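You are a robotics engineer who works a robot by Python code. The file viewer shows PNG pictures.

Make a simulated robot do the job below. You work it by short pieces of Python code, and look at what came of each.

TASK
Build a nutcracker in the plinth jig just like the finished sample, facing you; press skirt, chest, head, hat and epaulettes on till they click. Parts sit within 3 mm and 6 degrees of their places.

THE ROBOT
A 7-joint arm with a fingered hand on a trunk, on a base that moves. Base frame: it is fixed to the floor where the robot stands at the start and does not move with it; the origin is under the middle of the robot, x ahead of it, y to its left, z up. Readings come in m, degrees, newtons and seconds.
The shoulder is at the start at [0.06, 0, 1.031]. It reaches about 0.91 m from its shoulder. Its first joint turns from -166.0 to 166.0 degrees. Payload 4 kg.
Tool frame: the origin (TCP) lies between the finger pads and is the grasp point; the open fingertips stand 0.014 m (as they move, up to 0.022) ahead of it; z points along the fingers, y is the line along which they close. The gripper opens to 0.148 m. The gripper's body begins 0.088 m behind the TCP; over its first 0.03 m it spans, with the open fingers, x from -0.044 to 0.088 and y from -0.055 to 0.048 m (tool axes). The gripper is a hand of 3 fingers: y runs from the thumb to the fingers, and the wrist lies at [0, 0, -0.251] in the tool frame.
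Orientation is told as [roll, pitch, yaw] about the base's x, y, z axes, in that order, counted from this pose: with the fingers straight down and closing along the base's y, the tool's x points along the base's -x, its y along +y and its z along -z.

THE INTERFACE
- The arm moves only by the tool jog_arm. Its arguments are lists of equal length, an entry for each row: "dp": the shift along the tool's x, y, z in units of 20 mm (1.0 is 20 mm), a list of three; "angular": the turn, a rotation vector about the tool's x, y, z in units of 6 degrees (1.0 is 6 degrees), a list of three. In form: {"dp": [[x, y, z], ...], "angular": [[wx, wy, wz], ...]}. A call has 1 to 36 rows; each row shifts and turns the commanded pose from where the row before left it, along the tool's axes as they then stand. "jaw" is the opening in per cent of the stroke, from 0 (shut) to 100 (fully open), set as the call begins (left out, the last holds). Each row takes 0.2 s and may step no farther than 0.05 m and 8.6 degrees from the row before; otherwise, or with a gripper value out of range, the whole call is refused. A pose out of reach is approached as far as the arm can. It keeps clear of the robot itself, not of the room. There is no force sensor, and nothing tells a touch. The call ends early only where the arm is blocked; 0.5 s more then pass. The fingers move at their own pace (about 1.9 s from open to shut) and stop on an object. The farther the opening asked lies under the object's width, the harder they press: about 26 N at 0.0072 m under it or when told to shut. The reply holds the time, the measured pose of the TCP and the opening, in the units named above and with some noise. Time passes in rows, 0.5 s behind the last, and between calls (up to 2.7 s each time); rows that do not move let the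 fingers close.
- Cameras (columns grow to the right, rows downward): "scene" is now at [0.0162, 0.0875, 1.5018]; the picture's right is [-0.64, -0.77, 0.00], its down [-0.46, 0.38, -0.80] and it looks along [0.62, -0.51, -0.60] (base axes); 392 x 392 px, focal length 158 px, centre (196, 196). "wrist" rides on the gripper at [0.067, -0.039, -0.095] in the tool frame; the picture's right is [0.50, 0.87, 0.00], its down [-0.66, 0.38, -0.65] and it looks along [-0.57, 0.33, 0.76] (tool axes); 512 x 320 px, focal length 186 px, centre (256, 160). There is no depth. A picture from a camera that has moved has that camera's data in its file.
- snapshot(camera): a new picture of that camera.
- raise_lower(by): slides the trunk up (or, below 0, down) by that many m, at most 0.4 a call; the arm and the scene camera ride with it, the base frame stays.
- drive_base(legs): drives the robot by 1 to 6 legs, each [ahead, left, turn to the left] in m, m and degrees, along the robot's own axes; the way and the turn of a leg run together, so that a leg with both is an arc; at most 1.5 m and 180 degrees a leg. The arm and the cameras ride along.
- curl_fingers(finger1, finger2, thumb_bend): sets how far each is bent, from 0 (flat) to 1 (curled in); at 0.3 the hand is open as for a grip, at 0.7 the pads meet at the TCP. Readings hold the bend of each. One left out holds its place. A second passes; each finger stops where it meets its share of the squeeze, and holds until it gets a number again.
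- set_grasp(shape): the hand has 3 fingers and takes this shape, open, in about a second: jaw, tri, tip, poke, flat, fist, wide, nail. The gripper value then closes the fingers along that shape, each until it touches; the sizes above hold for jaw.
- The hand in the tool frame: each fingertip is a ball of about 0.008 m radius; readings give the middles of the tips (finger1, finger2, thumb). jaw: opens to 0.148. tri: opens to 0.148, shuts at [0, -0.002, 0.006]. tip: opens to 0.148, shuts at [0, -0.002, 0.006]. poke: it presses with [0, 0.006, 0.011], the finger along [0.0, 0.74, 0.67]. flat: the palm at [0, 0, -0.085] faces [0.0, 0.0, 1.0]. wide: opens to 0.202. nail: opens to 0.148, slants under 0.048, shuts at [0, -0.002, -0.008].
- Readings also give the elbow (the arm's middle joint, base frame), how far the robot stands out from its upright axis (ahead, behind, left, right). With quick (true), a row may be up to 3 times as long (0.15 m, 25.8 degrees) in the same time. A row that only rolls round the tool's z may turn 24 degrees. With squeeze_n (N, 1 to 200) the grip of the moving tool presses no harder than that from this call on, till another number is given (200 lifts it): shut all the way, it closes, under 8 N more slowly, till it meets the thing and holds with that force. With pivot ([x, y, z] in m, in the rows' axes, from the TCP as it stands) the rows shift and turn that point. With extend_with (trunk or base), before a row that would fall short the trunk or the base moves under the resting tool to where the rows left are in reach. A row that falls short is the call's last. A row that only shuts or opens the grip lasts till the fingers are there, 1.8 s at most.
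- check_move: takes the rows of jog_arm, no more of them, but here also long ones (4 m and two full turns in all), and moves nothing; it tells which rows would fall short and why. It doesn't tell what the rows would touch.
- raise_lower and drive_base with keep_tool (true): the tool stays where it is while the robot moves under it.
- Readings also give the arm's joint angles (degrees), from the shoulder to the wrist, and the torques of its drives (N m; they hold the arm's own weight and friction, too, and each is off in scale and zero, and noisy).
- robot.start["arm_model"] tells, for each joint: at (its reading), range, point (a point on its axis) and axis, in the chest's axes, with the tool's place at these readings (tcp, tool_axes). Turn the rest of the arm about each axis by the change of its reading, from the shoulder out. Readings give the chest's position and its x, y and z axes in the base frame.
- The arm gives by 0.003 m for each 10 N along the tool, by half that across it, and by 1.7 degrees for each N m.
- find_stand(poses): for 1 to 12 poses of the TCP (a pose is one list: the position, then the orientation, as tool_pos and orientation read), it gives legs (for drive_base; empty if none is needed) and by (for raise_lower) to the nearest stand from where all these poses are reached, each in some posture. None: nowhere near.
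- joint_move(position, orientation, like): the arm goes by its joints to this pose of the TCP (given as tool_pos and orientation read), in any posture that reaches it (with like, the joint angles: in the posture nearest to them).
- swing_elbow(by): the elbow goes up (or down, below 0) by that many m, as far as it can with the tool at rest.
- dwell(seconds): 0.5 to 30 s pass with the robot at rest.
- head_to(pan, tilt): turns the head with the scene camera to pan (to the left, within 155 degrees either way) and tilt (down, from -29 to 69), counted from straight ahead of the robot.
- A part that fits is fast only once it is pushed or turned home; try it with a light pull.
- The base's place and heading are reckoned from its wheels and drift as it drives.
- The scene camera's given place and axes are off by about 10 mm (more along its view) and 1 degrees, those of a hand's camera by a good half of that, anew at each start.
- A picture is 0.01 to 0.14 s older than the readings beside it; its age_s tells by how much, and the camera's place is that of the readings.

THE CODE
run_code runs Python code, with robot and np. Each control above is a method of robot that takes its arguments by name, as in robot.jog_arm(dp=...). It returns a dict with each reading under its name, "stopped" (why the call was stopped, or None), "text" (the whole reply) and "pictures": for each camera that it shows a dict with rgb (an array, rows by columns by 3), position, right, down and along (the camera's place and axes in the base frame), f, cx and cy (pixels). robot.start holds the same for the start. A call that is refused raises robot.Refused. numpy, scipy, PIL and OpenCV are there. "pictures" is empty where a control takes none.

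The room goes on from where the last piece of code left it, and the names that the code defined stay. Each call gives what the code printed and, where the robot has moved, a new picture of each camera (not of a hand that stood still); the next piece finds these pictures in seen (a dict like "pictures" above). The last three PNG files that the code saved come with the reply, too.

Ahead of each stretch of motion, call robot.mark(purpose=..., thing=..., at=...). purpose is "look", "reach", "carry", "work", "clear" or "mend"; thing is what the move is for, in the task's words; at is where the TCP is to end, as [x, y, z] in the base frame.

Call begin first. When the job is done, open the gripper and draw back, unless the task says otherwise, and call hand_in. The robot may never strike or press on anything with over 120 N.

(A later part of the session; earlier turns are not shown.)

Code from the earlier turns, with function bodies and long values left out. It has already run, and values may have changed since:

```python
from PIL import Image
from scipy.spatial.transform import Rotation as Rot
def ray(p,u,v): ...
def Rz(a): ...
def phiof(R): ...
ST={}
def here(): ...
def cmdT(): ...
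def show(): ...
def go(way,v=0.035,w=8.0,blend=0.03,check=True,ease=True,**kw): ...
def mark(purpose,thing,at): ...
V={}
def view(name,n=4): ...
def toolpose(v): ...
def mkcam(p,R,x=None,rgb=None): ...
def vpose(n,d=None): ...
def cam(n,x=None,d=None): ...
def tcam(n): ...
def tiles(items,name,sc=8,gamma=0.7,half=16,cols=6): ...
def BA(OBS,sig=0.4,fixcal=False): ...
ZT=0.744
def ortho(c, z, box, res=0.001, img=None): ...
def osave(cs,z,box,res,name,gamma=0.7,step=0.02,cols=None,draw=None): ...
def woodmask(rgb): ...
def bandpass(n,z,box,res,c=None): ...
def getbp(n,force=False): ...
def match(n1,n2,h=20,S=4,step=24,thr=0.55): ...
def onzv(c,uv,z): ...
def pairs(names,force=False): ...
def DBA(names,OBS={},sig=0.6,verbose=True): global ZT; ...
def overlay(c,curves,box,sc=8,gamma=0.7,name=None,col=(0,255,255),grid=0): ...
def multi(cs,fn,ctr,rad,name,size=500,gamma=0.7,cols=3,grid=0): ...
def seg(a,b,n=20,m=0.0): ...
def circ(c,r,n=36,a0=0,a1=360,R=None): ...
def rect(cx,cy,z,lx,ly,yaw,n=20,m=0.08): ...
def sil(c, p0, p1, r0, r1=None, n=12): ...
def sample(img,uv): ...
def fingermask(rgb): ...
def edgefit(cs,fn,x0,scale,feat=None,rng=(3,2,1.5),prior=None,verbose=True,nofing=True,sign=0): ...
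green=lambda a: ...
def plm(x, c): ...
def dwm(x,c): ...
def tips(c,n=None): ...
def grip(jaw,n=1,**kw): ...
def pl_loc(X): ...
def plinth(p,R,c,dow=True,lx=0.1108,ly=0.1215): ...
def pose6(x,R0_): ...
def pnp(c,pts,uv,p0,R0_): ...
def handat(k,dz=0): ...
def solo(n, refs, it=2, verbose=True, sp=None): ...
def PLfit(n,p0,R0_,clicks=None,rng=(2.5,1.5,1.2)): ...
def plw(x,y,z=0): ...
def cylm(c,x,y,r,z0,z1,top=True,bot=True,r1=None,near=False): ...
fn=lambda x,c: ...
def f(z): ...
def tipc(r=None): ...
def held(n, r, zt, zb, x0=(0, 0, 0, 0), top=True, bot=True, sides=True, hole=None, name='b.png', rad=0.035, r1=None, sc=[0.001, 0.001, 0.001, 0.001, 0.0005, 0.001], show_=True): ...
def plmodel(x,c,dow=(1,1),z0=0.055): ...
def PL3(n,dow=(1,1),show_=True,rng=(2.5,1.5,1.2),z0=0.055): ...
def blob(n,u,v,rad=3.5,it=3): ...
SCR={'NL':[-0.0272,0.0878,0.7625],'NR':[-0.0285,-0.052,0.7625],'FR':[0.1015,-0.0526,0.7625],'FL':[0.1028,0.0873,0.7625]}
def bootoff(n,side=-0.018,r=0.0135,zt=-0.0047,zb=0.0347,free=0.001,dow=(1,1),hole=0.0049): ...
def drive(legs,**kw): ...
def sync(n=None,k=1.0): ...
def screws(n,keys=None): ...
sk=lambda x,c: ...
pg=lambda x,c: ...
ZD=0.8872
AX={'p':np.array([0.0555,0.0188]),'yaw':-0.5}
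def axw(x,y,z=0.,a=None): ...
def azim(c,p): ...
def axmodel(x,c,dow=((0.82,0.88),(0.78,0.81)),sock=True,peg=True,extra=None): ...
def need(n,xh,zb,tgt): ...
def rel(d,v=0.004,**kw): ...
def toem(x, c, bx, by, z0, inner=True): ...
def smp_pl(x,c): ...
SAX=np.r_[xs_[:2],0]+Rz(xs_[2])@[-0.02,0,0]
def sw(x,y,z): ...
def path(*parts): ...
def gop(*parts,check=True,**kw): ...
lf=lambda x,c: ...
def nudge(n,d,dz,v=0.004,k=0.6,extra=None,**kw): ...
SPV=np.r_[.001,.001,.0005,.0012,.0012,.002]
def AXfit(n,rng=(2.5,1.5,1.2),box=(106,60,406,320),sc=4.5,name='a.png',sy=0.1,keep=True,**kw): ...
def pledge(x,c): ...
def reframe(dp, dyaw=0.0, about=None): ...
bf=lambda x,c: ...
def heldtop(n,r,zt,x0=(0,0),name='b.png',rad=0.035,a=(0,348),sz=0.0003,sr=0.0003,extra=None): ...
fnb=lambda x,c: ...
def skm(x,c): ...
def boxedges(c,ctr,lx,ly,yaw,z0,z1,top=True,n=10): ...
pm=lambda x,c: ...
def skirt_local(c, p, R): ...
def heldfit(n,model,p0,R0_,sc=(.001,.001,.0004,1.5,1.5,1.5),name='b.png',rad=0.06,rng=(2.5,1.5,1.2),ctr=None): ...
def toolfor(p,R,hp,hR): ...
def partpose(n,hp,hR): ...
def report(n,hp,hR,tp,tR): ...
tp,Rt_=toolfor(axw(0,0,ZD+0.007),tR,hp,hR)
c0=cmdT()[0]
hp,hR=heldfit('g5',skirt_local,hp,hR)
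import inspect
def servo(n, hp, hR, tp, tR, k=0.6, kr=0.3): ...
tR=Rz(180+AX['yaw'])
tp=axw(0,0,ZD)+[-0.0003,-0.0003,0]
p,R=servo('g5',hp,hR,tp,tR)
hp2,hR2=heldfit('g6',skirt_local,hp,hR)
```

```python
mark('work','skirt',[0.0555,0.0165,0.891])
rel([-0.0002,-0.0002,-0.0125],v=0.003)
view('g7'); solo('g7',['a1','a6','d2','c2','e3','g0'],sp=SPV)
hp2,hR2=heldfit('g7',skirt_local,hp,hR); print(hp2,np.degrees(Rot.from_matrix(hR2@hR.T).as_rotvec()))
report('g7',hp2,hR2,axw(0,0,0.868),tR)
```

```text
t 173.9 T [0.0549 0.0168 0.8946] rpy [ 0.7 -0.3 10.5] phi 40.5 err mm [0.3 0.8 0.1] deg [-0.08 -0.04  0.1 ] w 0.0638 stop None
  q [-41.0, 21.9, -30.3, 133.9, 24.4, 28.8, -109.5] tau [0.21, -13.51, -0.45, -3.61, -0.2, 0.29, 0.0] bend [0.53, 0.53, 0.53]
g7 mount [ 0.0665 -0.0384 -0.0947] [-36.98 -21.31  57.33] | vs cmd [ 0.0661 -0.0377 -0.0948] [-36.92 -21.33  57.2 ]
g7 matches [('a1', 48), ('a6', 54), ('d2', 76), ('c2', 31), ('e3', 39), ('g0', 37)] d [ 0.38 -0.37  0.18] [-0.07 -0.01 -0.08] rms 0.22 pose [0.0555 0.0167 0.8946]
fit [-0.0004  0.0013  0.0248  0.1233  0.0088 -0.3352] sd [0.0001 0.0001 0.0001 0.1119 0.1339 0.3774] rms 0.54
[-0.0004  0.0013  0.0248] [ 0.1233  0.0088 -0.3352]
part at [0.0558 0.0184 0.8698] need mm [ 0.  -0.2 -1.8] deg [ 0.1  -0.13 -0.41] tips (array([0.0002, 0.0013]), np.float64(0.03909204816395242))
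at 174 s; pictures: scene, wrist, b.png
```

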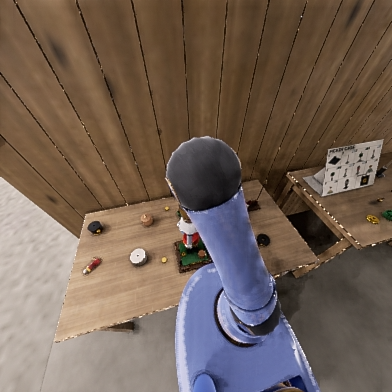

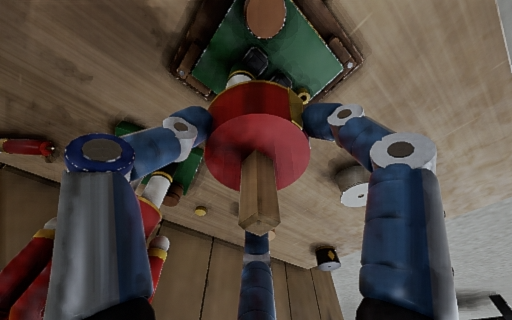

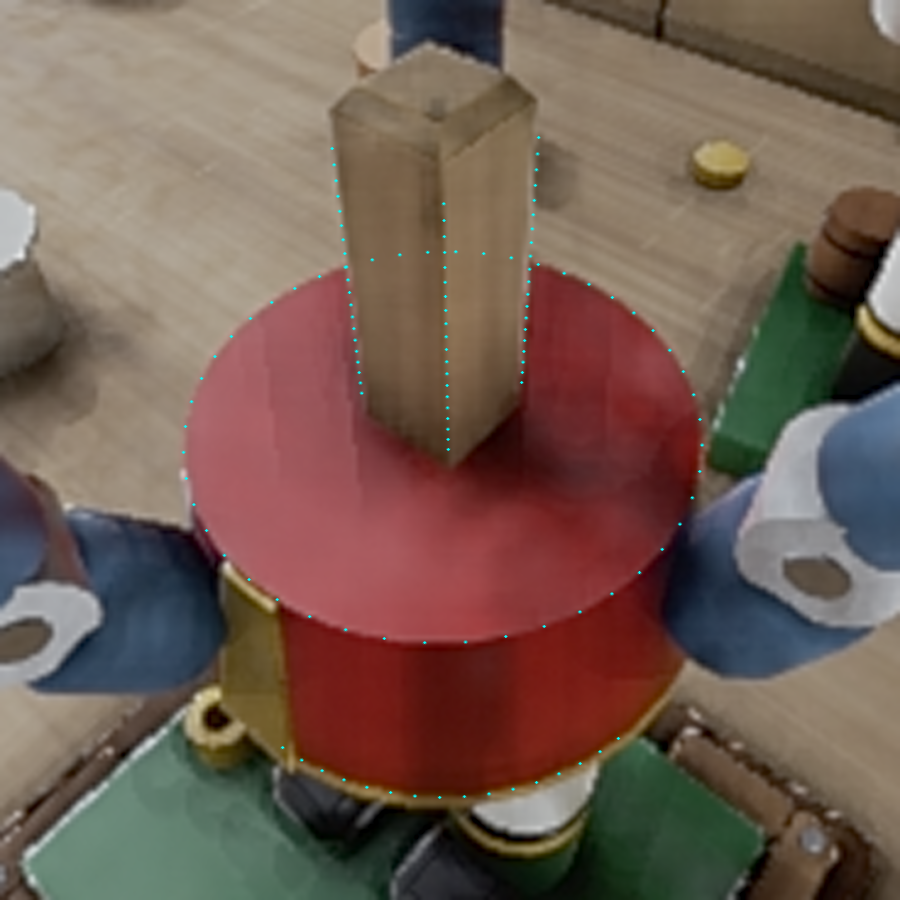

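```python
rel([0,0,-0.006],v=0.002)
view('g8'); solo('g8',['a1','a6','d2','c2','e3','g0'],sp=SPV)
hp2,hR2=heldfit('g8',skirt_local,hp,hR); print(hp2,np.degrees(Rot.from_matrix(hR2@hR.T).as_rotvec()))
report('g8',hp2,hR2,axw(0,0,0.868),tR); print(ST['r']['text'])
```

```text
t 174.9 T [0.0547 0.0174 0.8917] rpy [ 0.6 -0.4 10.6] phi 40.6 err mm [0.  1.3 3.2] deg [-0.16 -0.16  0.2 ] w 0.0637 stop None
  q [-40.5, 22.3, -29.7, 133.9, 25.0, 28.3, -110.1] tau [-0.48, -10.7, -0.37, -2.09, 0.05, 0.25, -0.08] bend [0.53, 0.53, 0.53]
g8 mount [ 0.0664 -0.0392 -0.0949] [-37.16 -21.2   57.48] | vs cmd [ 0.0662 -0.0378 -0.098 ] [-37.08 -21.33  57.2 ]
g8 matches [('a1', 48), ('a6', 53), ('d2', 74), ('c2', 29), ('e3', 38), ('g0', 34)] d [ 0.56 -0.34  0.35] [-0.05 -0.02 -0.08] rms 0.21 pose [0.0556 0.0169 0.892 ]
fit [-0.0005  0.0015  0.0245 -0.0507 -0.0015 -0.0227] sd [0.0001 0.0001 0.0001 0.1097 0.1325 0.3745] rms 0.52
[-0.0005  0.0015  0.0245] [-0.0507 -0.0015 -0.0227]
part at [0.0559 0.0188 0.8675] need mm [-0.1 -0.6  0.5] deg [-0.13 -0.07 -0.16] tips (array([-0.0002,  0.002 ]), np.float64(0.03910185855589849))
time_s: 174.9
tool_pos: [0.547, -0.4441, 0.8917]
orientation: [0.6, -0.4, -7.6]
grip_width: 0.0637
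shape: jaw
bend: [0.53, 0.53, 0.53]
fingertips: [[0.0344, 0.0203, 0.0045], [-0.0346, 0.0205, 0.0057], [0.0005, -0.0371, 0.0047]]
joint angles: [-40.5, 22.3, -29.7, 133.9, 25.0, 28.3, -110.1]
joint torques: [-0.48, -10.7, -0.37, -2.09, 0.05, 0.25, -0.08]
elbow: [0.3739, -0.3783, 1.4106]
joints allow a turn about the tool's z of: [320.0, -150.0]
trunk travel left (down, up): [-0.547, 0.043]
robot x, y, heading: [0.1651, -0.4026, -18.1]
stands out: [0.438, 0.331, 0.32, 0.304]
chest position: [0.1658, -0.4035, 1.1111]
chest axes: [[0.95, -0.3122, 0.0003], [0.3122, 0.95, 0.0001], [-0.0003, 0.0, 1.0]]
head pan, tilt: [-15.0, 48.0]
at 175 s; pictures: scene, wrist, b.png
```

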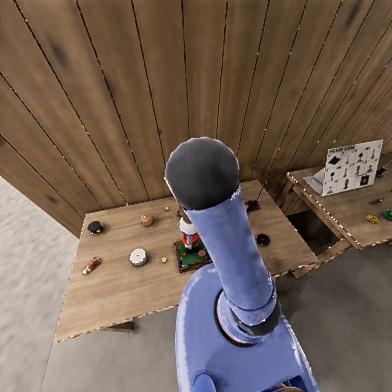

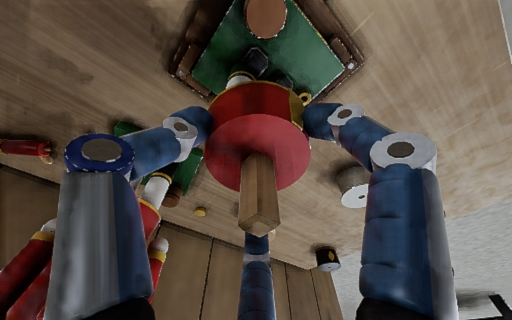

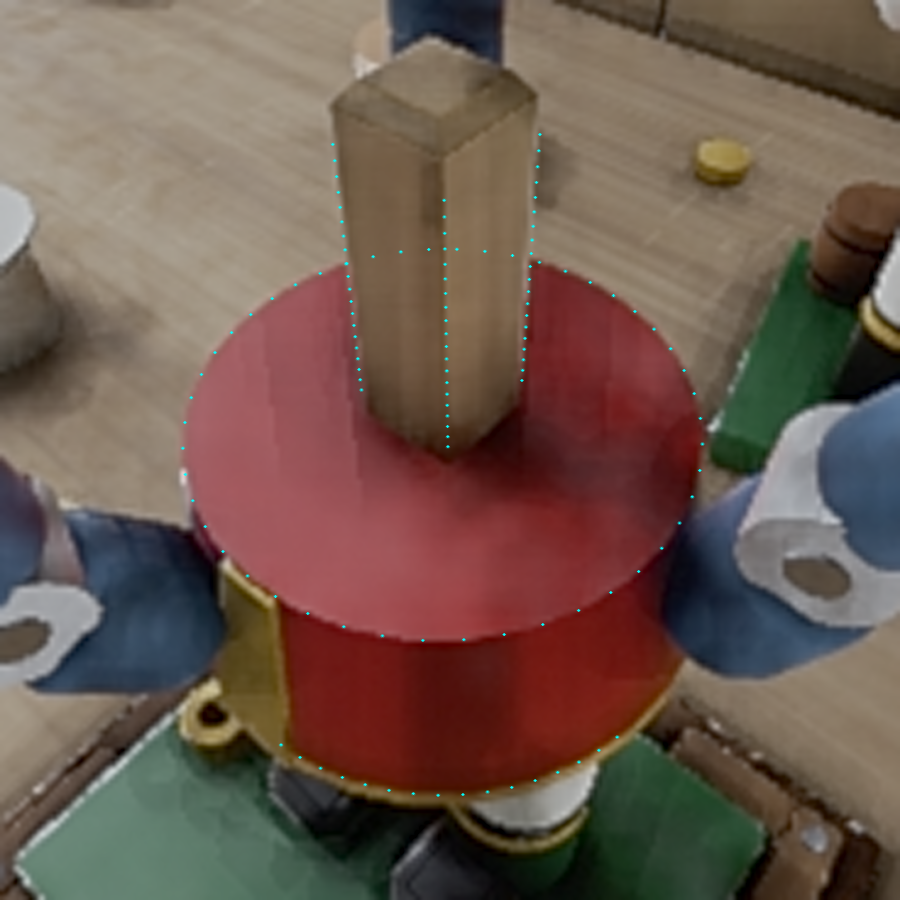

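```python
rel([0,0,-0.0055],v=0.002)
view('g9'); solo('g9',['a1','a6','d2','c2','e3','g0'],sp=SPV)
hp2,hR2=heldfit('g9',skirt_local,hp,hR); print(hp2,np.degrees(Rot.from_matrix(hR2@hR.T).as_rotvec()))
report('g9',hp2,hR2,axw(0,0,0.868),tR)
```

```text
t 176.2 T [0.0541 0.0174 0.8905] rpy [ 0.6 -0.5 10.7] phi 40.7 err mm [-0.5  1.3  7.5] deg [-0.14 -0.26  0.3 ] w 0.0643 stop None
  q [-40.3, 22.4, -29.4, 134.0, 25.1, 28.1, -110.3] tau [0.01, -4.3, 0.21, 0.03, 0.01, 0.08, -0.06] bend [0.53, 0.53, 0.53]
g9 mount [ 0.0664 -0.039  -0.0947] [-36.98 -21.24  57.39] | vs cmd [ 0.0668 -0.0376 -0.102 ] [-36.96 -21.42  56.99]
g9 matches [('a1', 47), ('a6', 57), ('d2', 78), ('c2', 31), ('e3', 39), ('g0', 33)] d [ 0.93 -0.11  0.98] [ 0.05 -0.05 -0.13] rms 0.24 pose [0.0553 0.0172 0.8913]
fit [-0.0006  0.0012  0.0238 -0.084   0.1911  0.0196] sd [0.0001 0.0001 0.0001 0.1148 0.133  0.3209] rms 0.52
[-0.0006  0.0012  0.0238] [-0.084   0.1911  0.0196]
part at [0.0559 0.0189 0.8675] need mm [-0.1 -0.7  0.5] deg [-0.15 -0.14 -0.19] tips (array([-0.0004,  0.0015]), np.float64(0.039535595672223214))
at 176 s; pictures: scene, wrist, b.png
```

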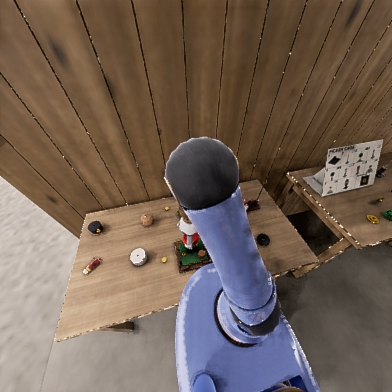

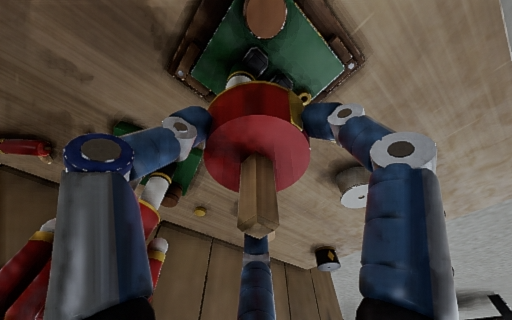

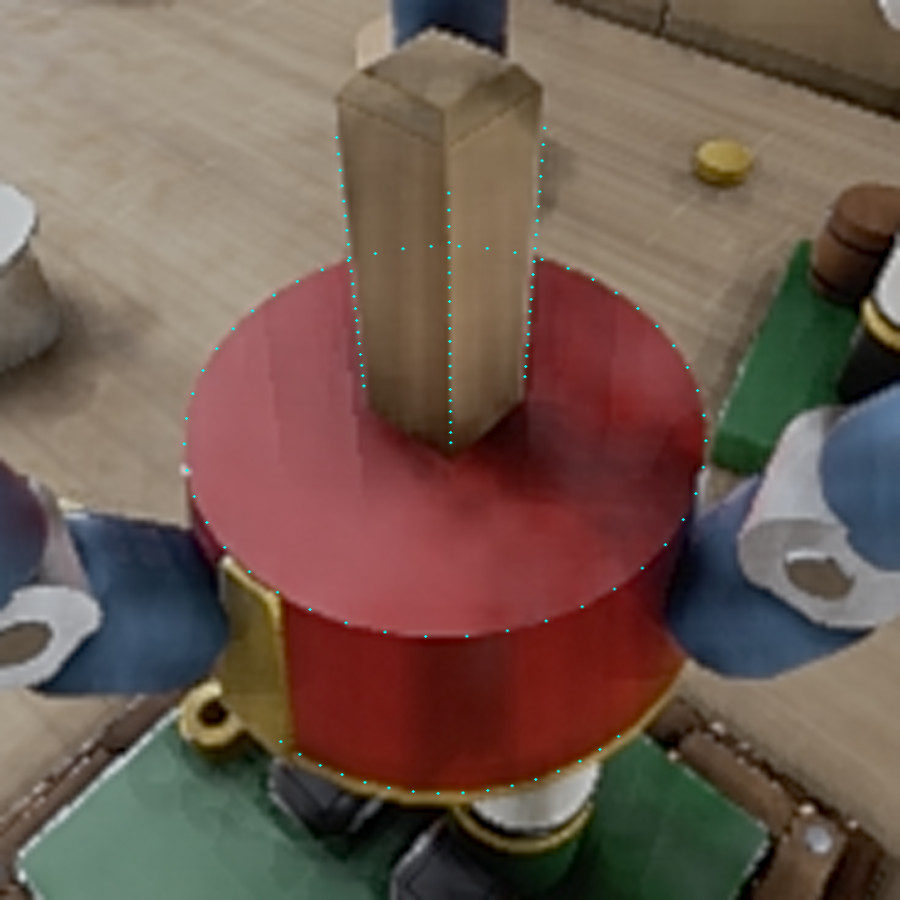

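```python
rel([0.0003,0.0002,0.0128],v=0.004)
view('g10'); solo('g10',['a1','a6','d2','c2','e3','g0'],sp=SPV)
hp2,hR2=heldfit('g10',skirt_local,hp,hR,name=None); print(hp2,np.degrees(Rot.from_matrix(hR2@hR.T).as_rotvec()))
report('g10',hp2,hR2,axw(0,0,0.868),tR)
ims=[overlay(cam(n),[],(166,190,346,320),4,grid=10) for n in ('g7','g8','g9','g10')]
Image.fromarray(np.vstack([np.hstack(ims[:2]),np.hstack(ims[2:])])).save('a.png')
```

```text
t 177.6 T [0.0547 0.0177 0.8958] rpy [ 0.5 -0.4 10.6] phi 40.6 err mm [-0.3  1.4 -0. ] deg [-0.26 -0.18  0.2 ] w 0.064 stop None
  q [-41.1, 21.5, -30.1, 134.1, 23.8, 28.8, -108.9] tau [-0.18, -14.73, -1.11, -4.66, -0.06, 0.19, -0.02] bend [0.53, 0.53, 0.53]
g10 mount [ 0.0671 -0.0387 -0.0943] [-37.1  -21.33  57.46] | vs cmd [ 0.0672 -0.037  -0.0943] [-36.94 -21.5   57.16]
g10 matches [('a1', 49), ('a6', 56), ('d2', 73), ('c2', 32), ('e3', 42), ('g0', 37)] d [ 0.06 -0.15  0.36] [-0.01  0.03 -0.09] rms 0.2 pose [0.0547 0.0176 0.8958]
fit [-0.0005  0.0009  0.0249 -0.1396 -0.1774  0.1336] sd [0.0001 0.0001 0.0001 0.1186 0.1383 0.3432] rms 0.49
[-0.0005  0.0009  0.0249] [-0.1396 -0.1774  0.1336]
part at [0.0552 0.0189 0.8709] need mm [ 0.6 -0.7 -2.9] deg [-0.15  0.1   0.02] tips (array([-0.0007,  0.0013]), np.float64(0.03934884636532883))
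at 178 s; pictures: scene, wrist, a.png
```

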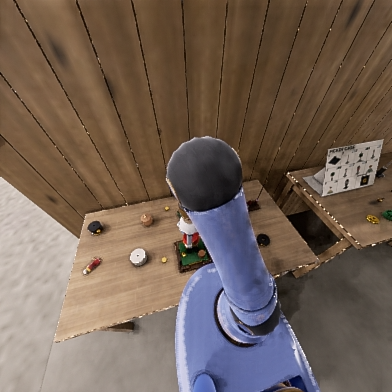

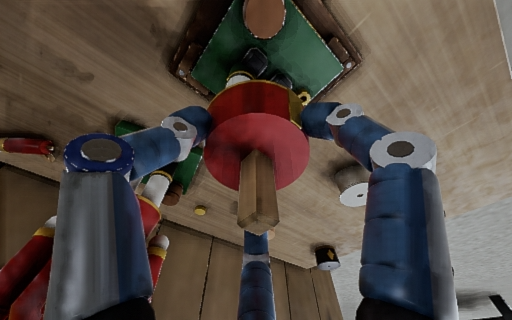

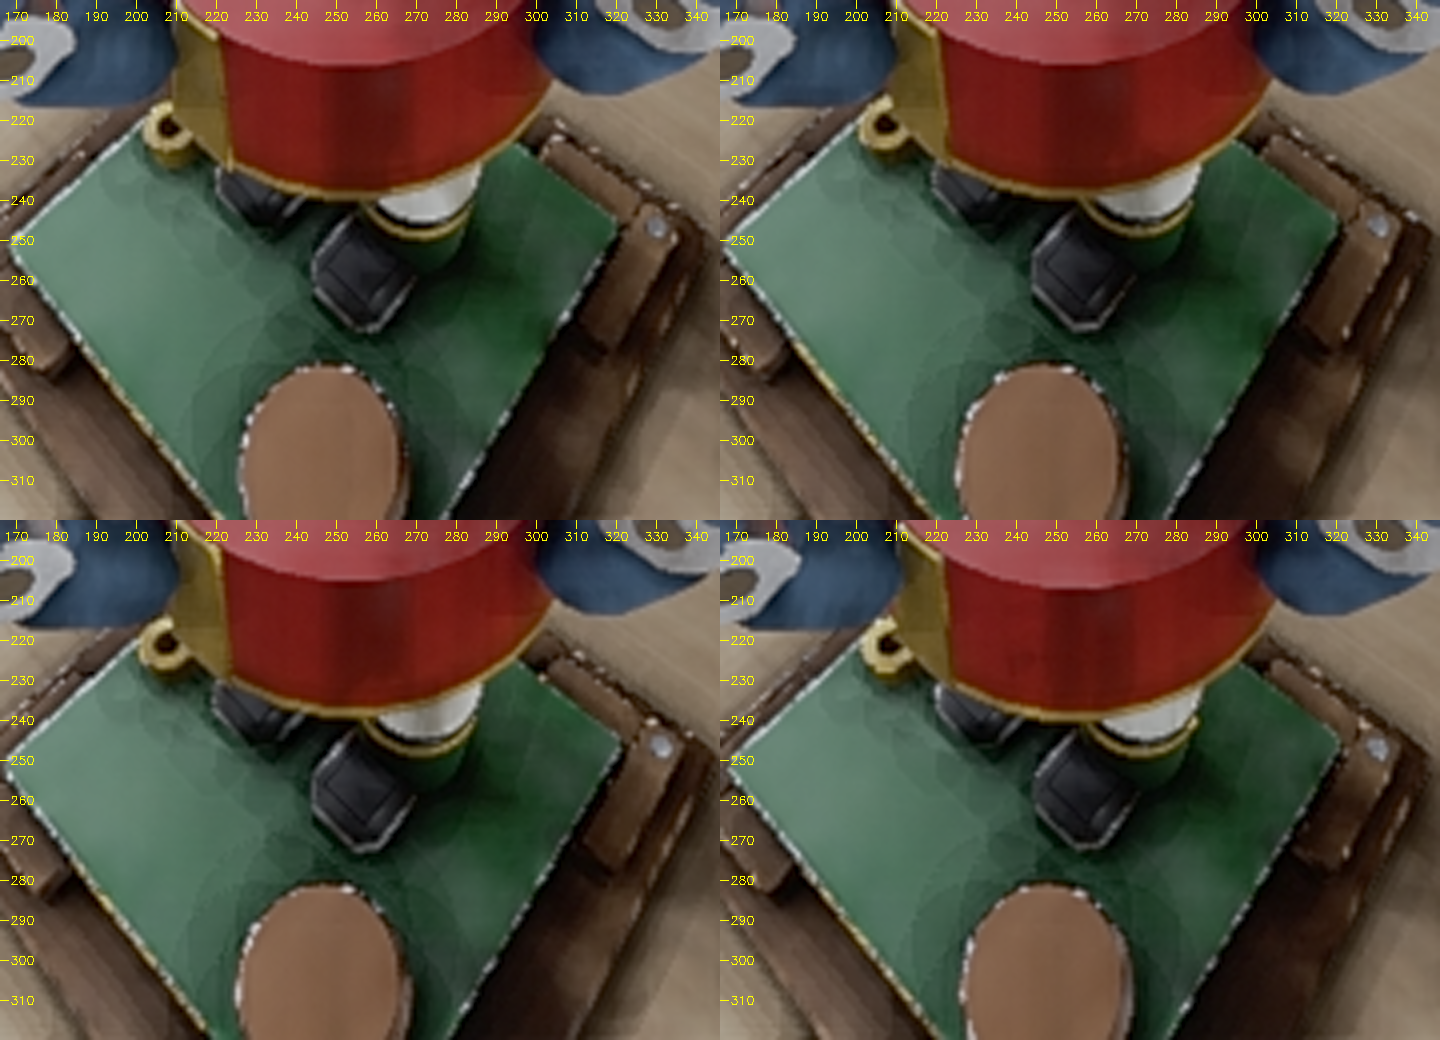

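```python
rel([0.0008,-0.0008,-0.0046],v=0.003)
view('g11'); solo('g11',['a1','a6','d2','c2','e3','g0'],sp=SPV)
hp2,hR2=heldfit('g11',skirt_local,hp,hR,name=None); print(hp2,np.degrees(Rot.from_matrix(hR2@hR.T).as_rotvec()))
report('g11',hp2,hR2,axw(0,0,0.8675),tR)
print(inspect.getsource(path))
multi(['a2','a3','a4','a5'],None,[0.005,-0.365,ZT+0.006],0.055,'a.png',size=600,cols=2,grid=10)
multi(['b0','b3','c2','g0'],None,SAX+[0,0,0.96],0.2,'b.png',size=700,cols=2)
```

```text
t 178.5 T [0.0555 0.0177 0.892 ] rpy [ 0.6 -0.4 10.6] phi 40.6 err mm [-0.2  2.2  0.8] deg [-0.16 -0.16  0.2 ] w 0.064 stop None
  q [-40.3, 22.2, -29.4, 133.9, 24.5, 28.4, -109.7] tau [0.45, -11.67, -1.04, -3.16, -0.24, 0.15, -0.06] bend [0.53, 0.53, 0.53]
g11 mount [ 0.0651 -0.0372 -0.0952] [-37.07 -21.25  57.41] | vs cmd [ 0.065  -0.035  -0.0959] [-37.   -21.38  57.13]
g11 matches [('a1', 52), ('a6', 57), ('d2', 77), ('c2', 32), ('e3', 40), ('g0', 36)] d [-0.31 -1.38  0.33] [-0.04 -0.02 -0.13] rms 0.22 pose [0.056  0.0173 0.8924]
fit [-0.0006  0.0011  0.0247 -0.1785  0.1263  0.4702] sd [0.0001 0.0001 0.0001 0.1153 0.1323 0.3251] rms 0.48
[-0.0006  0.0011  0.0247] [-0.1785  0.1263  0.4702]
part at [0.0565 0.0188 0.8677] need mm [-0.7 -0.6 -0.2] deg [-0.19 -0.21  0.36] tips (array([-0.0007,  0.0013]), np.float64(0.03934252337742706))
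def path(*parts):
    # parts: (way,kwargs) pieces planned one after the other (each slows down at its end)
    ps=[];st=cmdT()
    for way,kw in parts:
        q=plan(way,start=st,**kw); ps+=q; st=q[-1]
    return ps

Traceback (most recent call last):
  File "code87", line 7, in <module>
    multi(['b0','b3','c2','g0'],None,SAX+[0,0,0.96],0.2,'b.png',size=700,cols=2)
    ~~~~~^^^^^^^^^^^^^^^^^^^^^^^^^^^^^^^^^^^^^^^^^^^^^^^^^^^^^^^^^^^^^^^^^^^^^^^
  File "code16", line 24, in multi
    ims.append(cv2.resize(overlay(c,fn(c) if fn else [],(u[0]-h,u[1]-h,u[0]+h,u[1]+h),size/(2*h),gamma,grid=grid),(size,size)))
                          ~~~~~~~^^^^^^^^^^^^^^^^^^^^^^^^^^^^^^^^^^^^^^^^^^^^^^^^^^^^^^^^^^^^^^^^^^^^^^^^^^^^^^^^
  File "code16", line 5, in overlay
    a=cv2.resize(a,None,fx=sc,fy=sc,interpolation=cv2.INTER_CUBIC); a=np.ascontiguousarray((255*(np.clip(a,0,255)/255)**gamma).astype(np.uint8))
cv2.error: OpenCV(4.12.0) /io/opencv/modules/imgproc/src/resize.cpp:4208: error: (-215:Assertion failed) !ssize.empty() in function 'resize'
at 179 s; pictures: scene, wrist, a.png
```

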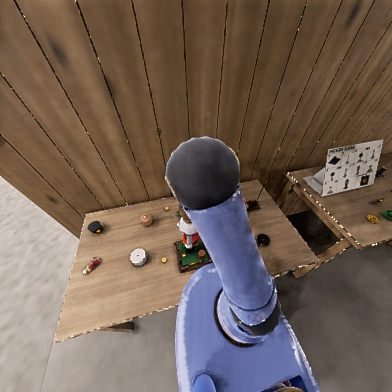

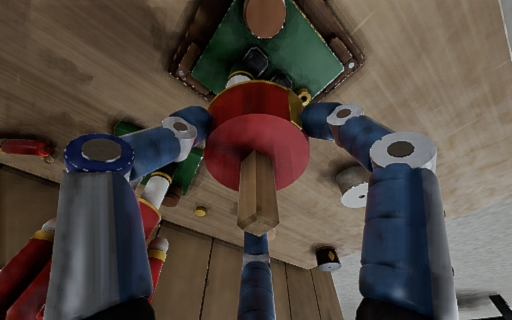

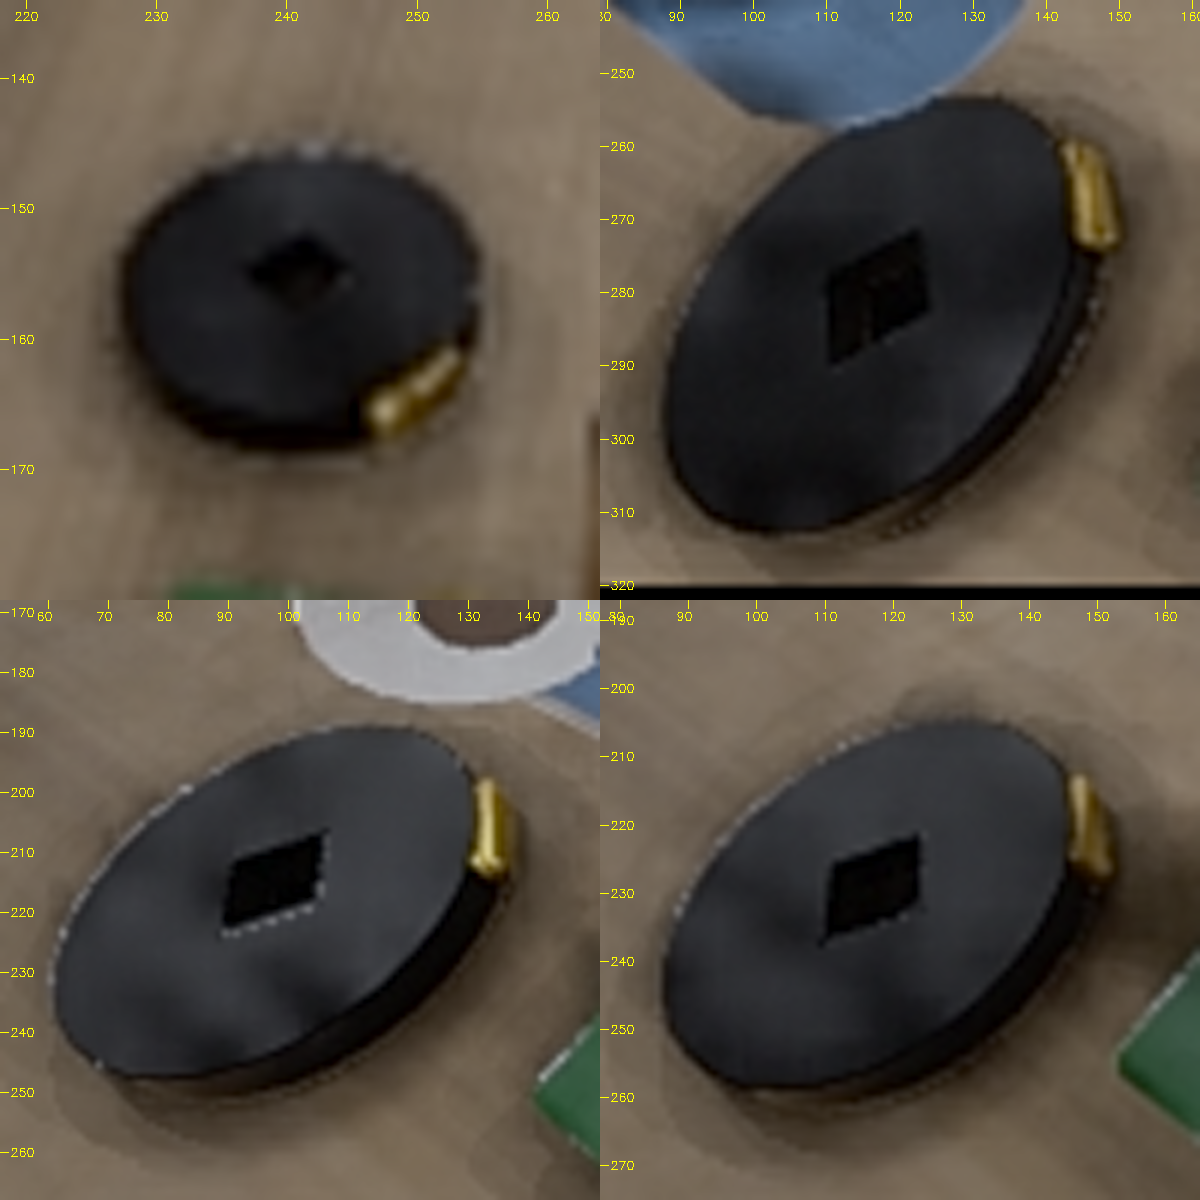

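```python
def beltm(x,c):
    a=azim(c,x[:2])
    return [circ([x[0],x[1],x[4]],x[3],48,0,352),circ([x[0],x[1],ZT],x[3],14,a-45,a+45)]+rect(x[0],x[1],x[4],x[5],x[5],x[2],8,0.15)
xb=edgefit(['a2','a3','a4','a5'],beltm,[0.005,-0.365,139,0.0335,ZT+0.011,0.0148],[.002,.002,3,.001,.002,.0005],rng=(3,2,1.2))
multi(['a2','a3','a4','a5'],lambda c:beltm(xb,c),[0.005,-0.365,ZT+0.006],0.055,'c.png',size=400,cols=4)
ims=[overlay(cam(n),[],(0,0,512,320),1.7) for n in ('b0','b3','c2','g0')]
Image.fromarray(np.vstack([np.hstack(ims[:2]),np.hstack(ims[2:])])).save('a.png')
ims=[overlay(cam(n),[],(0,0,512,320),1.7) for n in ('a0','a1','a2','f2')]
Image.fromarray(np.vstack([np.hstack(ims[:2]),np.hstack(ims[2:])])).save('b.png')
for n in V: print(n,np.round(vpose(n)[0],3),round(phiof(vpose(n)[1])),end=' | ')
```

```text
fit [  0.0051  -0.3665 140.687    0.0336   0.7541   0.0153] sd [0.0001 0.0001 1.1794 0.0001 0.0002 0.0001] rms 0.64
a0 [-0.268 -0.086  1.211] 30 | a1 [-0.079 -0.077  1.022] 5 | a2 [-0.069 -0.15   0.991] -80 | a3 [-0.09  -0.204  0.95 ] 200 | a4 [-0.066 -0.208  0.852] 209 | a5 [-0.067 -0.208  0.892] 209 | a6 [0.056 0.001 0.897] 30 | a7 [ 0.059 -0.003  0.858] 30 | a8 [0.058 0.021 0.826] 35 | a9 [0.056 0.005 0.826] 30 | a10 [ 0.057 -0.001  0.819] 30 | a11 [0.057 0.002 0.814] 30 | a12 [0.059 0.003 0.816] 30 | b0 [0.205 0.134 0.832] -36 | b1 [0.204 0.132 0.803] 24 | b2 [0.203 0.132 0.777] 26 | b3 [ 0.055 -0.001  0.93 ] -92 | b4 [0.059 0.003 0.917] -92 | b5 [0.057 0.003 0.922] -92 | b6 [0.056 0.004 0.909] -92 | b7 [0.053 0.002 0.806] -92 | c0 [0.267 0.392 0.888] 15 | c1 [0.286 0.415 0.779] 15 | c2 [0.054 0.04  0.931] -30 | c3 [0.054 0.036 0.926] -30 | c4 [0.054 0.036 0.913] -30 | c5 [0.056 0.033 0.81 ] -30 | c6 [0.055 0.034 0.811] -26 | d0 [0.181 0.24  0.833] 30 | d1 [0.185 0.24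  0.781] 30 | d2 [ 0.06  -0.     0.936] 30 | d3 [ 0.057 -0.     0.929] 30 | d4 [ 0.058 -0.001  0.915] 30 | d5 [ 0.056 -0.001  0.812] 27 | e0 [0.151 0.44  0.899] 55 | e1 [0.213 0.54  0.835] 55 | e2 [0.213 0.54  0.779] 55 | e3 [0.054 0.034 0.931] -30 | e4 [0.052 0.036 0.924] -30 | e5 [0.053 0.035 0.851] -30 | f0 [-0.073  0.544  0.819] -30 | f1 [-0.073  0.545  0.769] -30 | f2 [ 0.001 -0.016  0.824] -30 | f3 [-0.001 -0.016  0.801] -30 | f4 [-0.002 -0.016  0.947] -30 | g0 [-0.002 -0.011  0.947] -30 | g1 [-0.051  0.22   0.889] 85 | g2 [-0.073  0.291  0.844] -55 | g3 [-0.074  0.291  0.805] -128 | g4 [-0.073  0.293  0.767] -128 | g5 [0.056 0.018 0.918] 40 | g6 [0.056 0.017 0.906] 40 | g7 [0.056 0.017 0.895] 40 | g8 [0.056 0.017 0.892] 40 | g9 [0.055 0.017 0.891] 41 | g10 [0.055 0.018 0.896] 40 | g11 [0.056 0.017 0.892] 40 |
at 179 s; pictures: c.png, a.png, b.png
```

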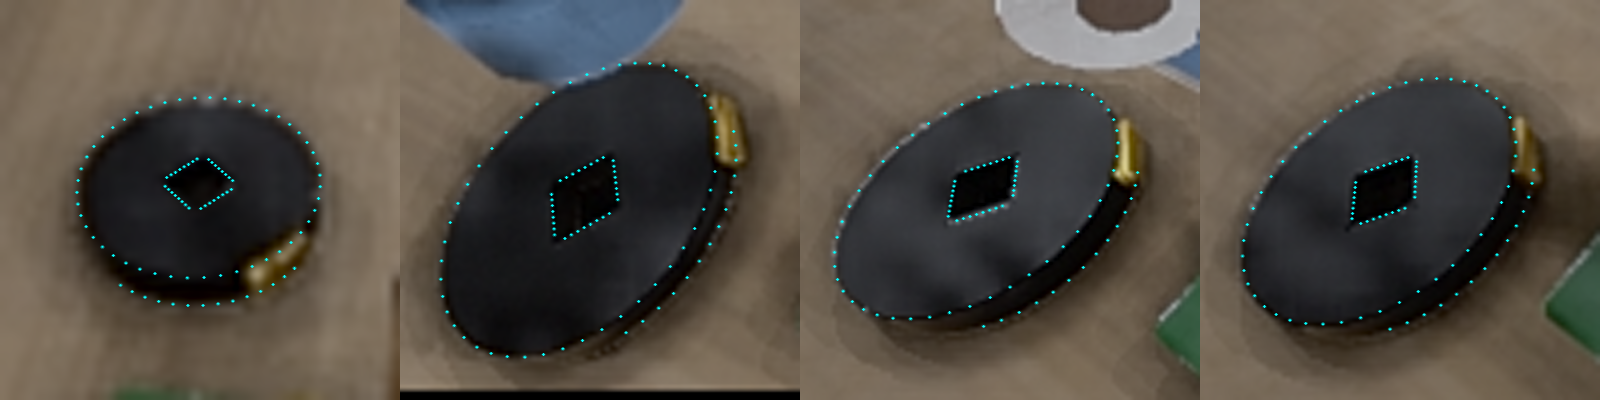

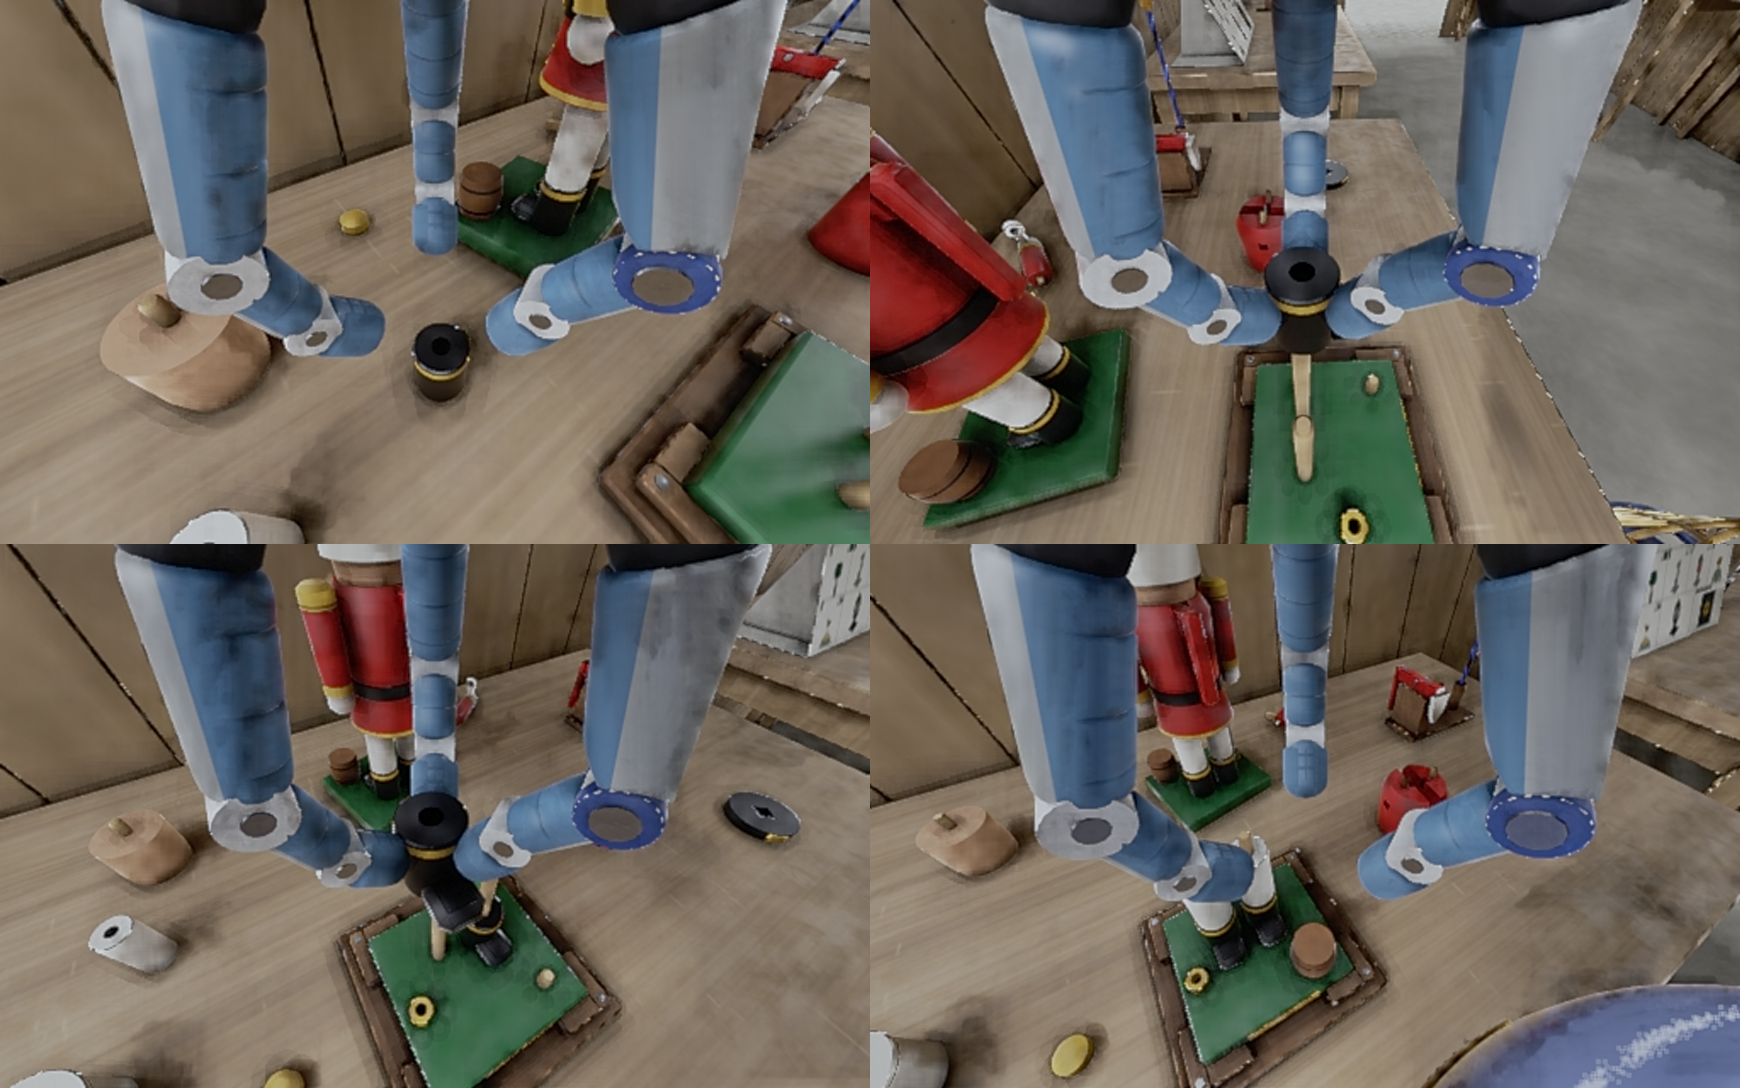

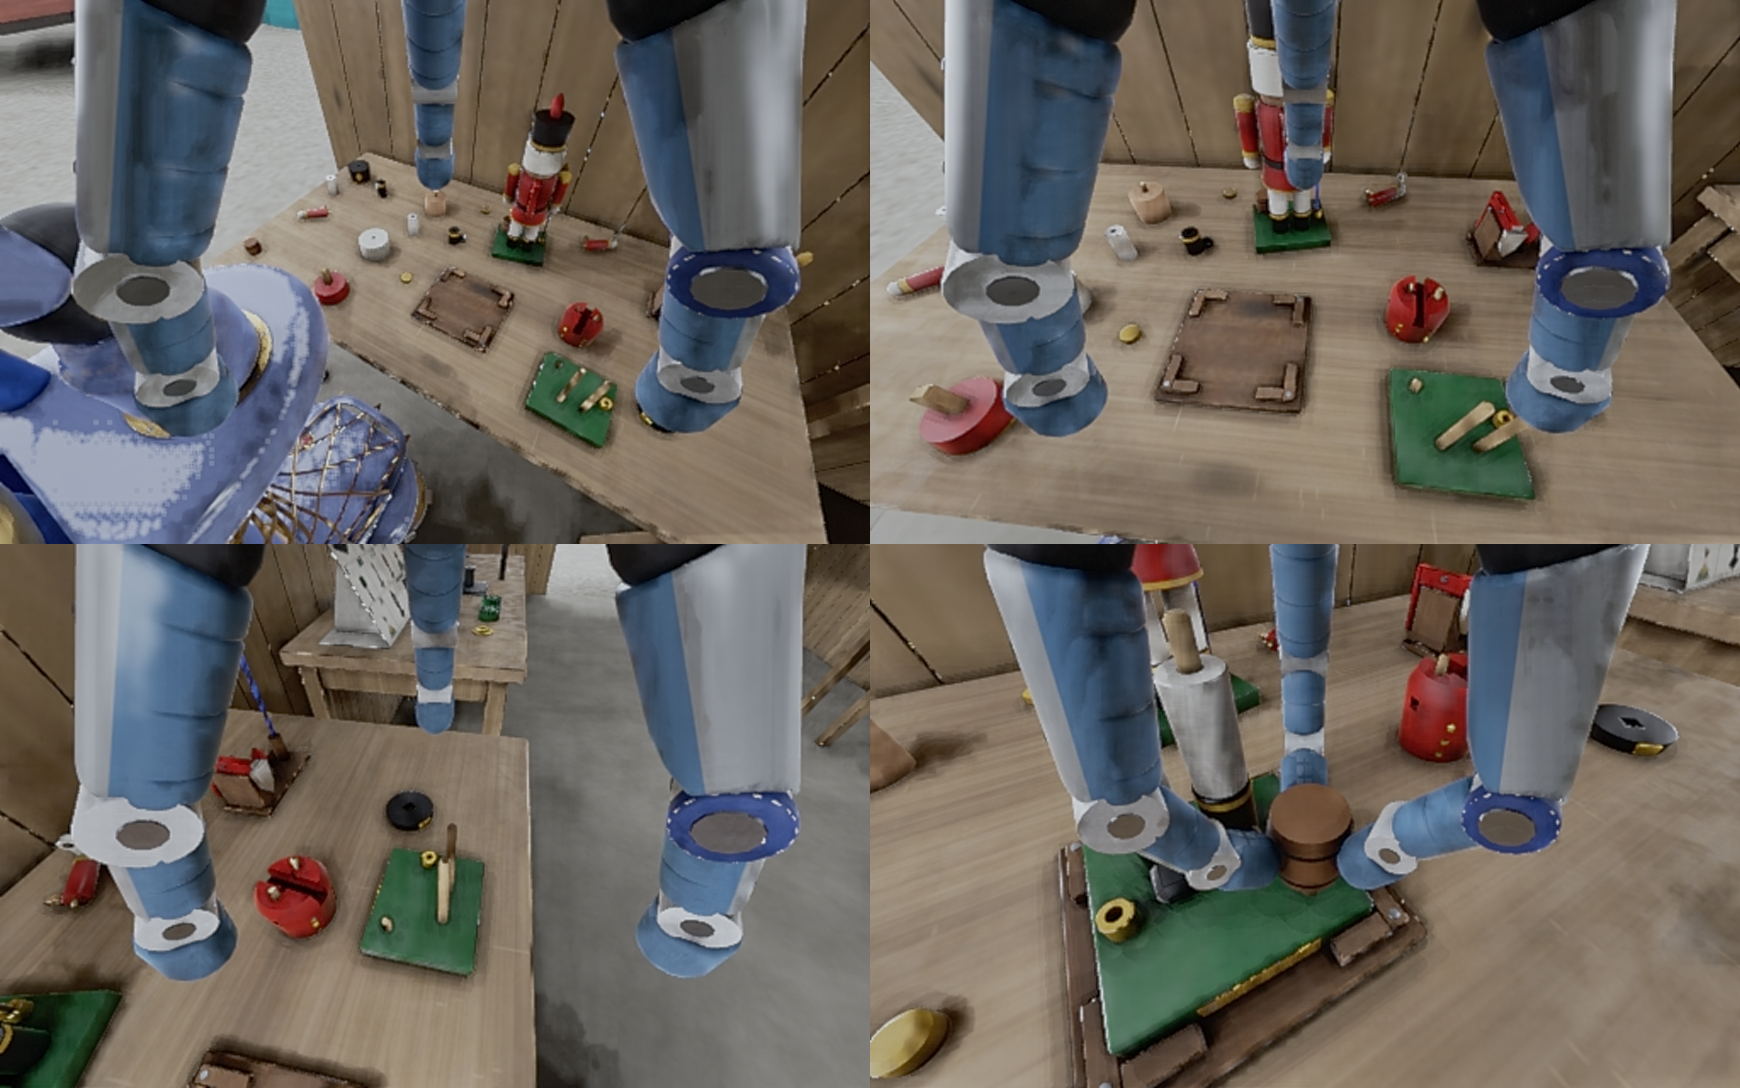

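```python
c=tcam('g5'); print(c['position'])
for nm,az,pix in (('left',None,[(168,206),(112,170)]),('right',None,[(331,193),(410,169)])):
    for u,v in pix:
        o,d=ray(c,u,v)
        for az in (30,-90):
            e=np.array([np.cos(np.radians(az)),np.sin(np.radians(az)),0]); n_=np.cross([0,0,1],e); n_*=np.sign(n_@o)
            for off in (0.008,0.010):
                t=(off-o@n_)/(d@n_); P=o+t*d
                if 0<t<0.2 and P@e>0: print(nm,u,v,az,off,'r,z',np.round([P@e*1e3,P[2]*1e3],1))
def fingm(az,pts,rads,c):
    e=np.array([np.cos(np.radians(az)),np.sin(np.radians(az)),0]); out=[]
    for (r,z),rad in zip(pts,rads):
        P=e*r+[0,0,z]; d=P-c['position']; d/=np.linalg.norm(d); a=np.cross(d,[0,0,1.]); a/=np.linalg.norm(a); R=np.stack([a,np.cross(d,a),d],1); out.append(circ(P,rad,24,R=R))
    return out
overlay(c,fingm(30,[(0.040,0.0055)],[0.008],c)+fingm(-90,[(0.038,0.005)],[0.008],c),(60,130,450,260),4,name='a.png',grid=20)
```

```text
[ 0.0666 -0.038  -0.0949]
left 168 206 30 0.008 r,z [ 54.1 -12.7]
left 168 206 30 0.01 r,z [ 53.6 -15.5]
left 112 170 30 0.008 r,z [ 61.2 -45.4]
left 112 170 30 0.01 r,z [ 60.4 -47.1]
right 331 193 -90 0.008 r,z [ 45.9 -16.7]
right 331 193 -90 0.01 r,z [ 45.7 -19.3]
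right 410 169 -90 0.008 r,z [ 63.3 -46.1]
right 410 169 -90 0.01 r,z [ 62.5 -47.8]
at 179 s; pictures: a.png
```

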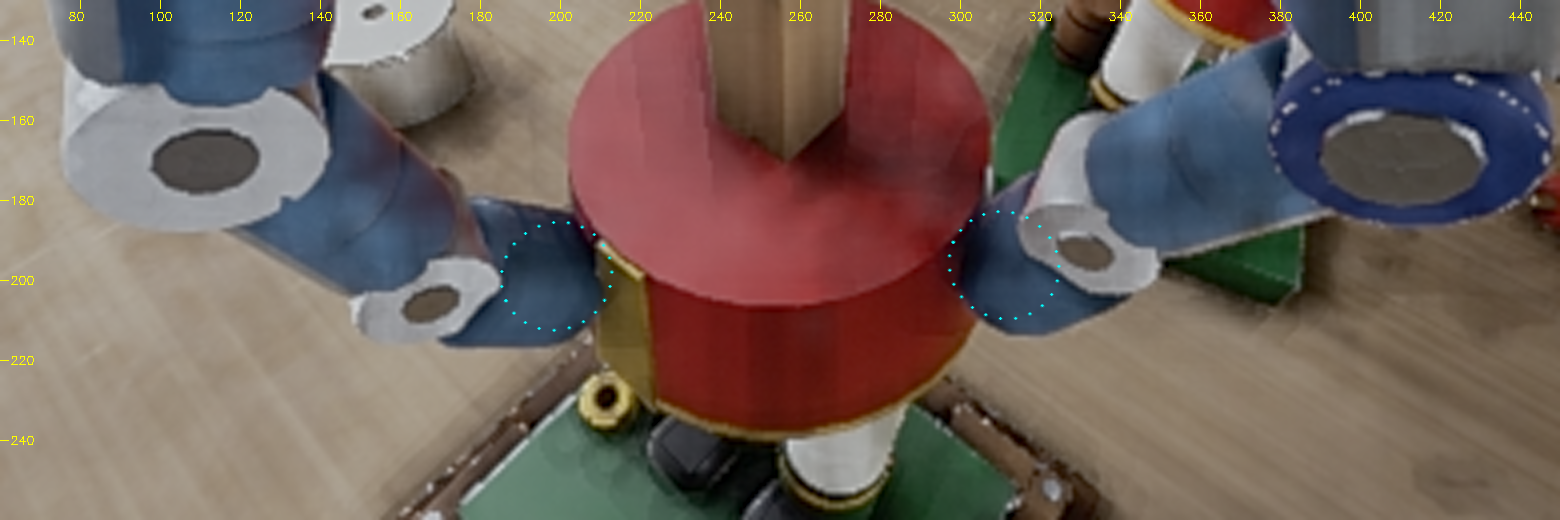

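```python
seen_=set()
for n in V:
    r=V[n]['r']; k=round(r['grip_width'],3)
    if k not in seen_: seen_.add(k); print(n,r['grip_width'],np.array(r['fingertips'])[:,2],end=' | ')
print()
mark('clear','skirt',[0.056,0.017,0.975])
grip(60)
p0=cmdT()[0]
mark('reach','belt',[0.0051,-0.3665,0.80])
gop(([(np.r_[p0[:2],0.975],40.6)],dict(v=0.03)),
    ([([0.05,-0.06,0.975],30),([0.0,-0.25,0.90],-10),([0.0051,-0.3665,0.80],-25)],dict(v=0.04,blend=0.04)))
view('h0'); solo('h0',['a1','a2','a3','a4','a5'],sp=SPV)
xb=edgefit(['h0'],beltm,xb,[.002,.002,3,.0002,.0005,.0003],rng=(3,2,1.2))
overlay(cam('h0'),beltm(xb,cam('h0')),(0,0,512,320),2.5,name='a.png')
```

```text
a0 0.1478 [0.0052 0.0064 0.0059] | a4 0.0462 [0.0049 0.0047 0.0052] | a5 0.0037 [0.005  0.0049 0.0052] | a7 0.0046 [0.0045 0.0042 0.0012] | a8 0.0384 [0.0051 0.0055 0.0056] | a12 0.0442 [0.006  0.0064 0.006 ] | b0 0.0446 [0.006  0.0064 0.006 ] | b2 0.024 [0.0068 0.0066 0.0059] | b4 0.0265 [0.0056 0.005  0.004 ] | b6 0.0255 [0.0056 0.005  0.0052] | b7 0.0472 [0.0056 0.0058 0.0063] | c5 0.0491 [0.0055 0.0069 0.0052] | d5 0.0428 [0.0055 0.0063 0.0053] | e2 0.0197 [0.0073 0.0065 0.0062] | e3 0.0212 [0.0043 0.005  0.0049] | f0 0.0543 [0.0058 0.0062 0.0062] | f1 0.0322 [0.0049 0.0048 0.0053] | f3 0.0312 [0.0049 0.005  0.0046] | g1 0.1039 [0.0067 0.0058 0.0059] | g4 0.0639 [0.004  0.0049 0.0048] | 
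t 179.9 T [0.0554 0.0164 0.8922] rpy [ 0.7 -0.3 10.5] phi 40.5 err mm [-0.4  1.   1. ] deg [-0.08 -0.04  0.1 ] w 0.0884 stop None
  q [-40.1, 22.3, -29.3, 133.9, 24.6, 28.3, -109.8] tau [-0.19, -13.49, -0.93, -3.9, -0.05, 0.04, -0.03] bend [0.46, 0.46, 0.46]
  tips [[0.0455, 0.027, 0.0062], [-0.0462, 0.0261, 0.0053], [0.0001, -0.0522, 0.0063]]
t 184.0 T [ 0.008  -0.3646  0.8005] rpy [  0.1  -0.1 -55.2] phi -25.2 err mm [2.9 1.9 0.5] deg [-0.02 -0.14 -0.19] w 0.0882 stop None
  q [20.4, 47.9, -33.9, 117.0, 52.9, 31.3, -127.8] tau [0.19, -19.99, -2.07, -2.83, 0.02, -0.05, -0.05] bend [0.46, 0.46, 0.46]
h0 mount [ 0.0685 -0.0391 -0.0943] [-37.01 -21.31  57.32] | vs cmd [ 0.0687 -0.0356 -0.0946] [-37.13 -21.42  57.5 ]
h0 matches [('a1', 32), ('a2', 66), ('a3', 9), ('a4', 12), ('a5', 29)] d [-0.26 -0.49  0.41] [-0.02  0.01 -0.09] rms 0.31 pose [ 0.0072 -0.3646  0.8005]
fit [  0.0051  -0.3666 140.9779   0.0338   0.7539   0.0156] sd [0.0002 0.0001 1.7292 0.0001 0.0003 0.0002] rms 0.5
at 184 s; pictures: scene, wrist, a.png
```

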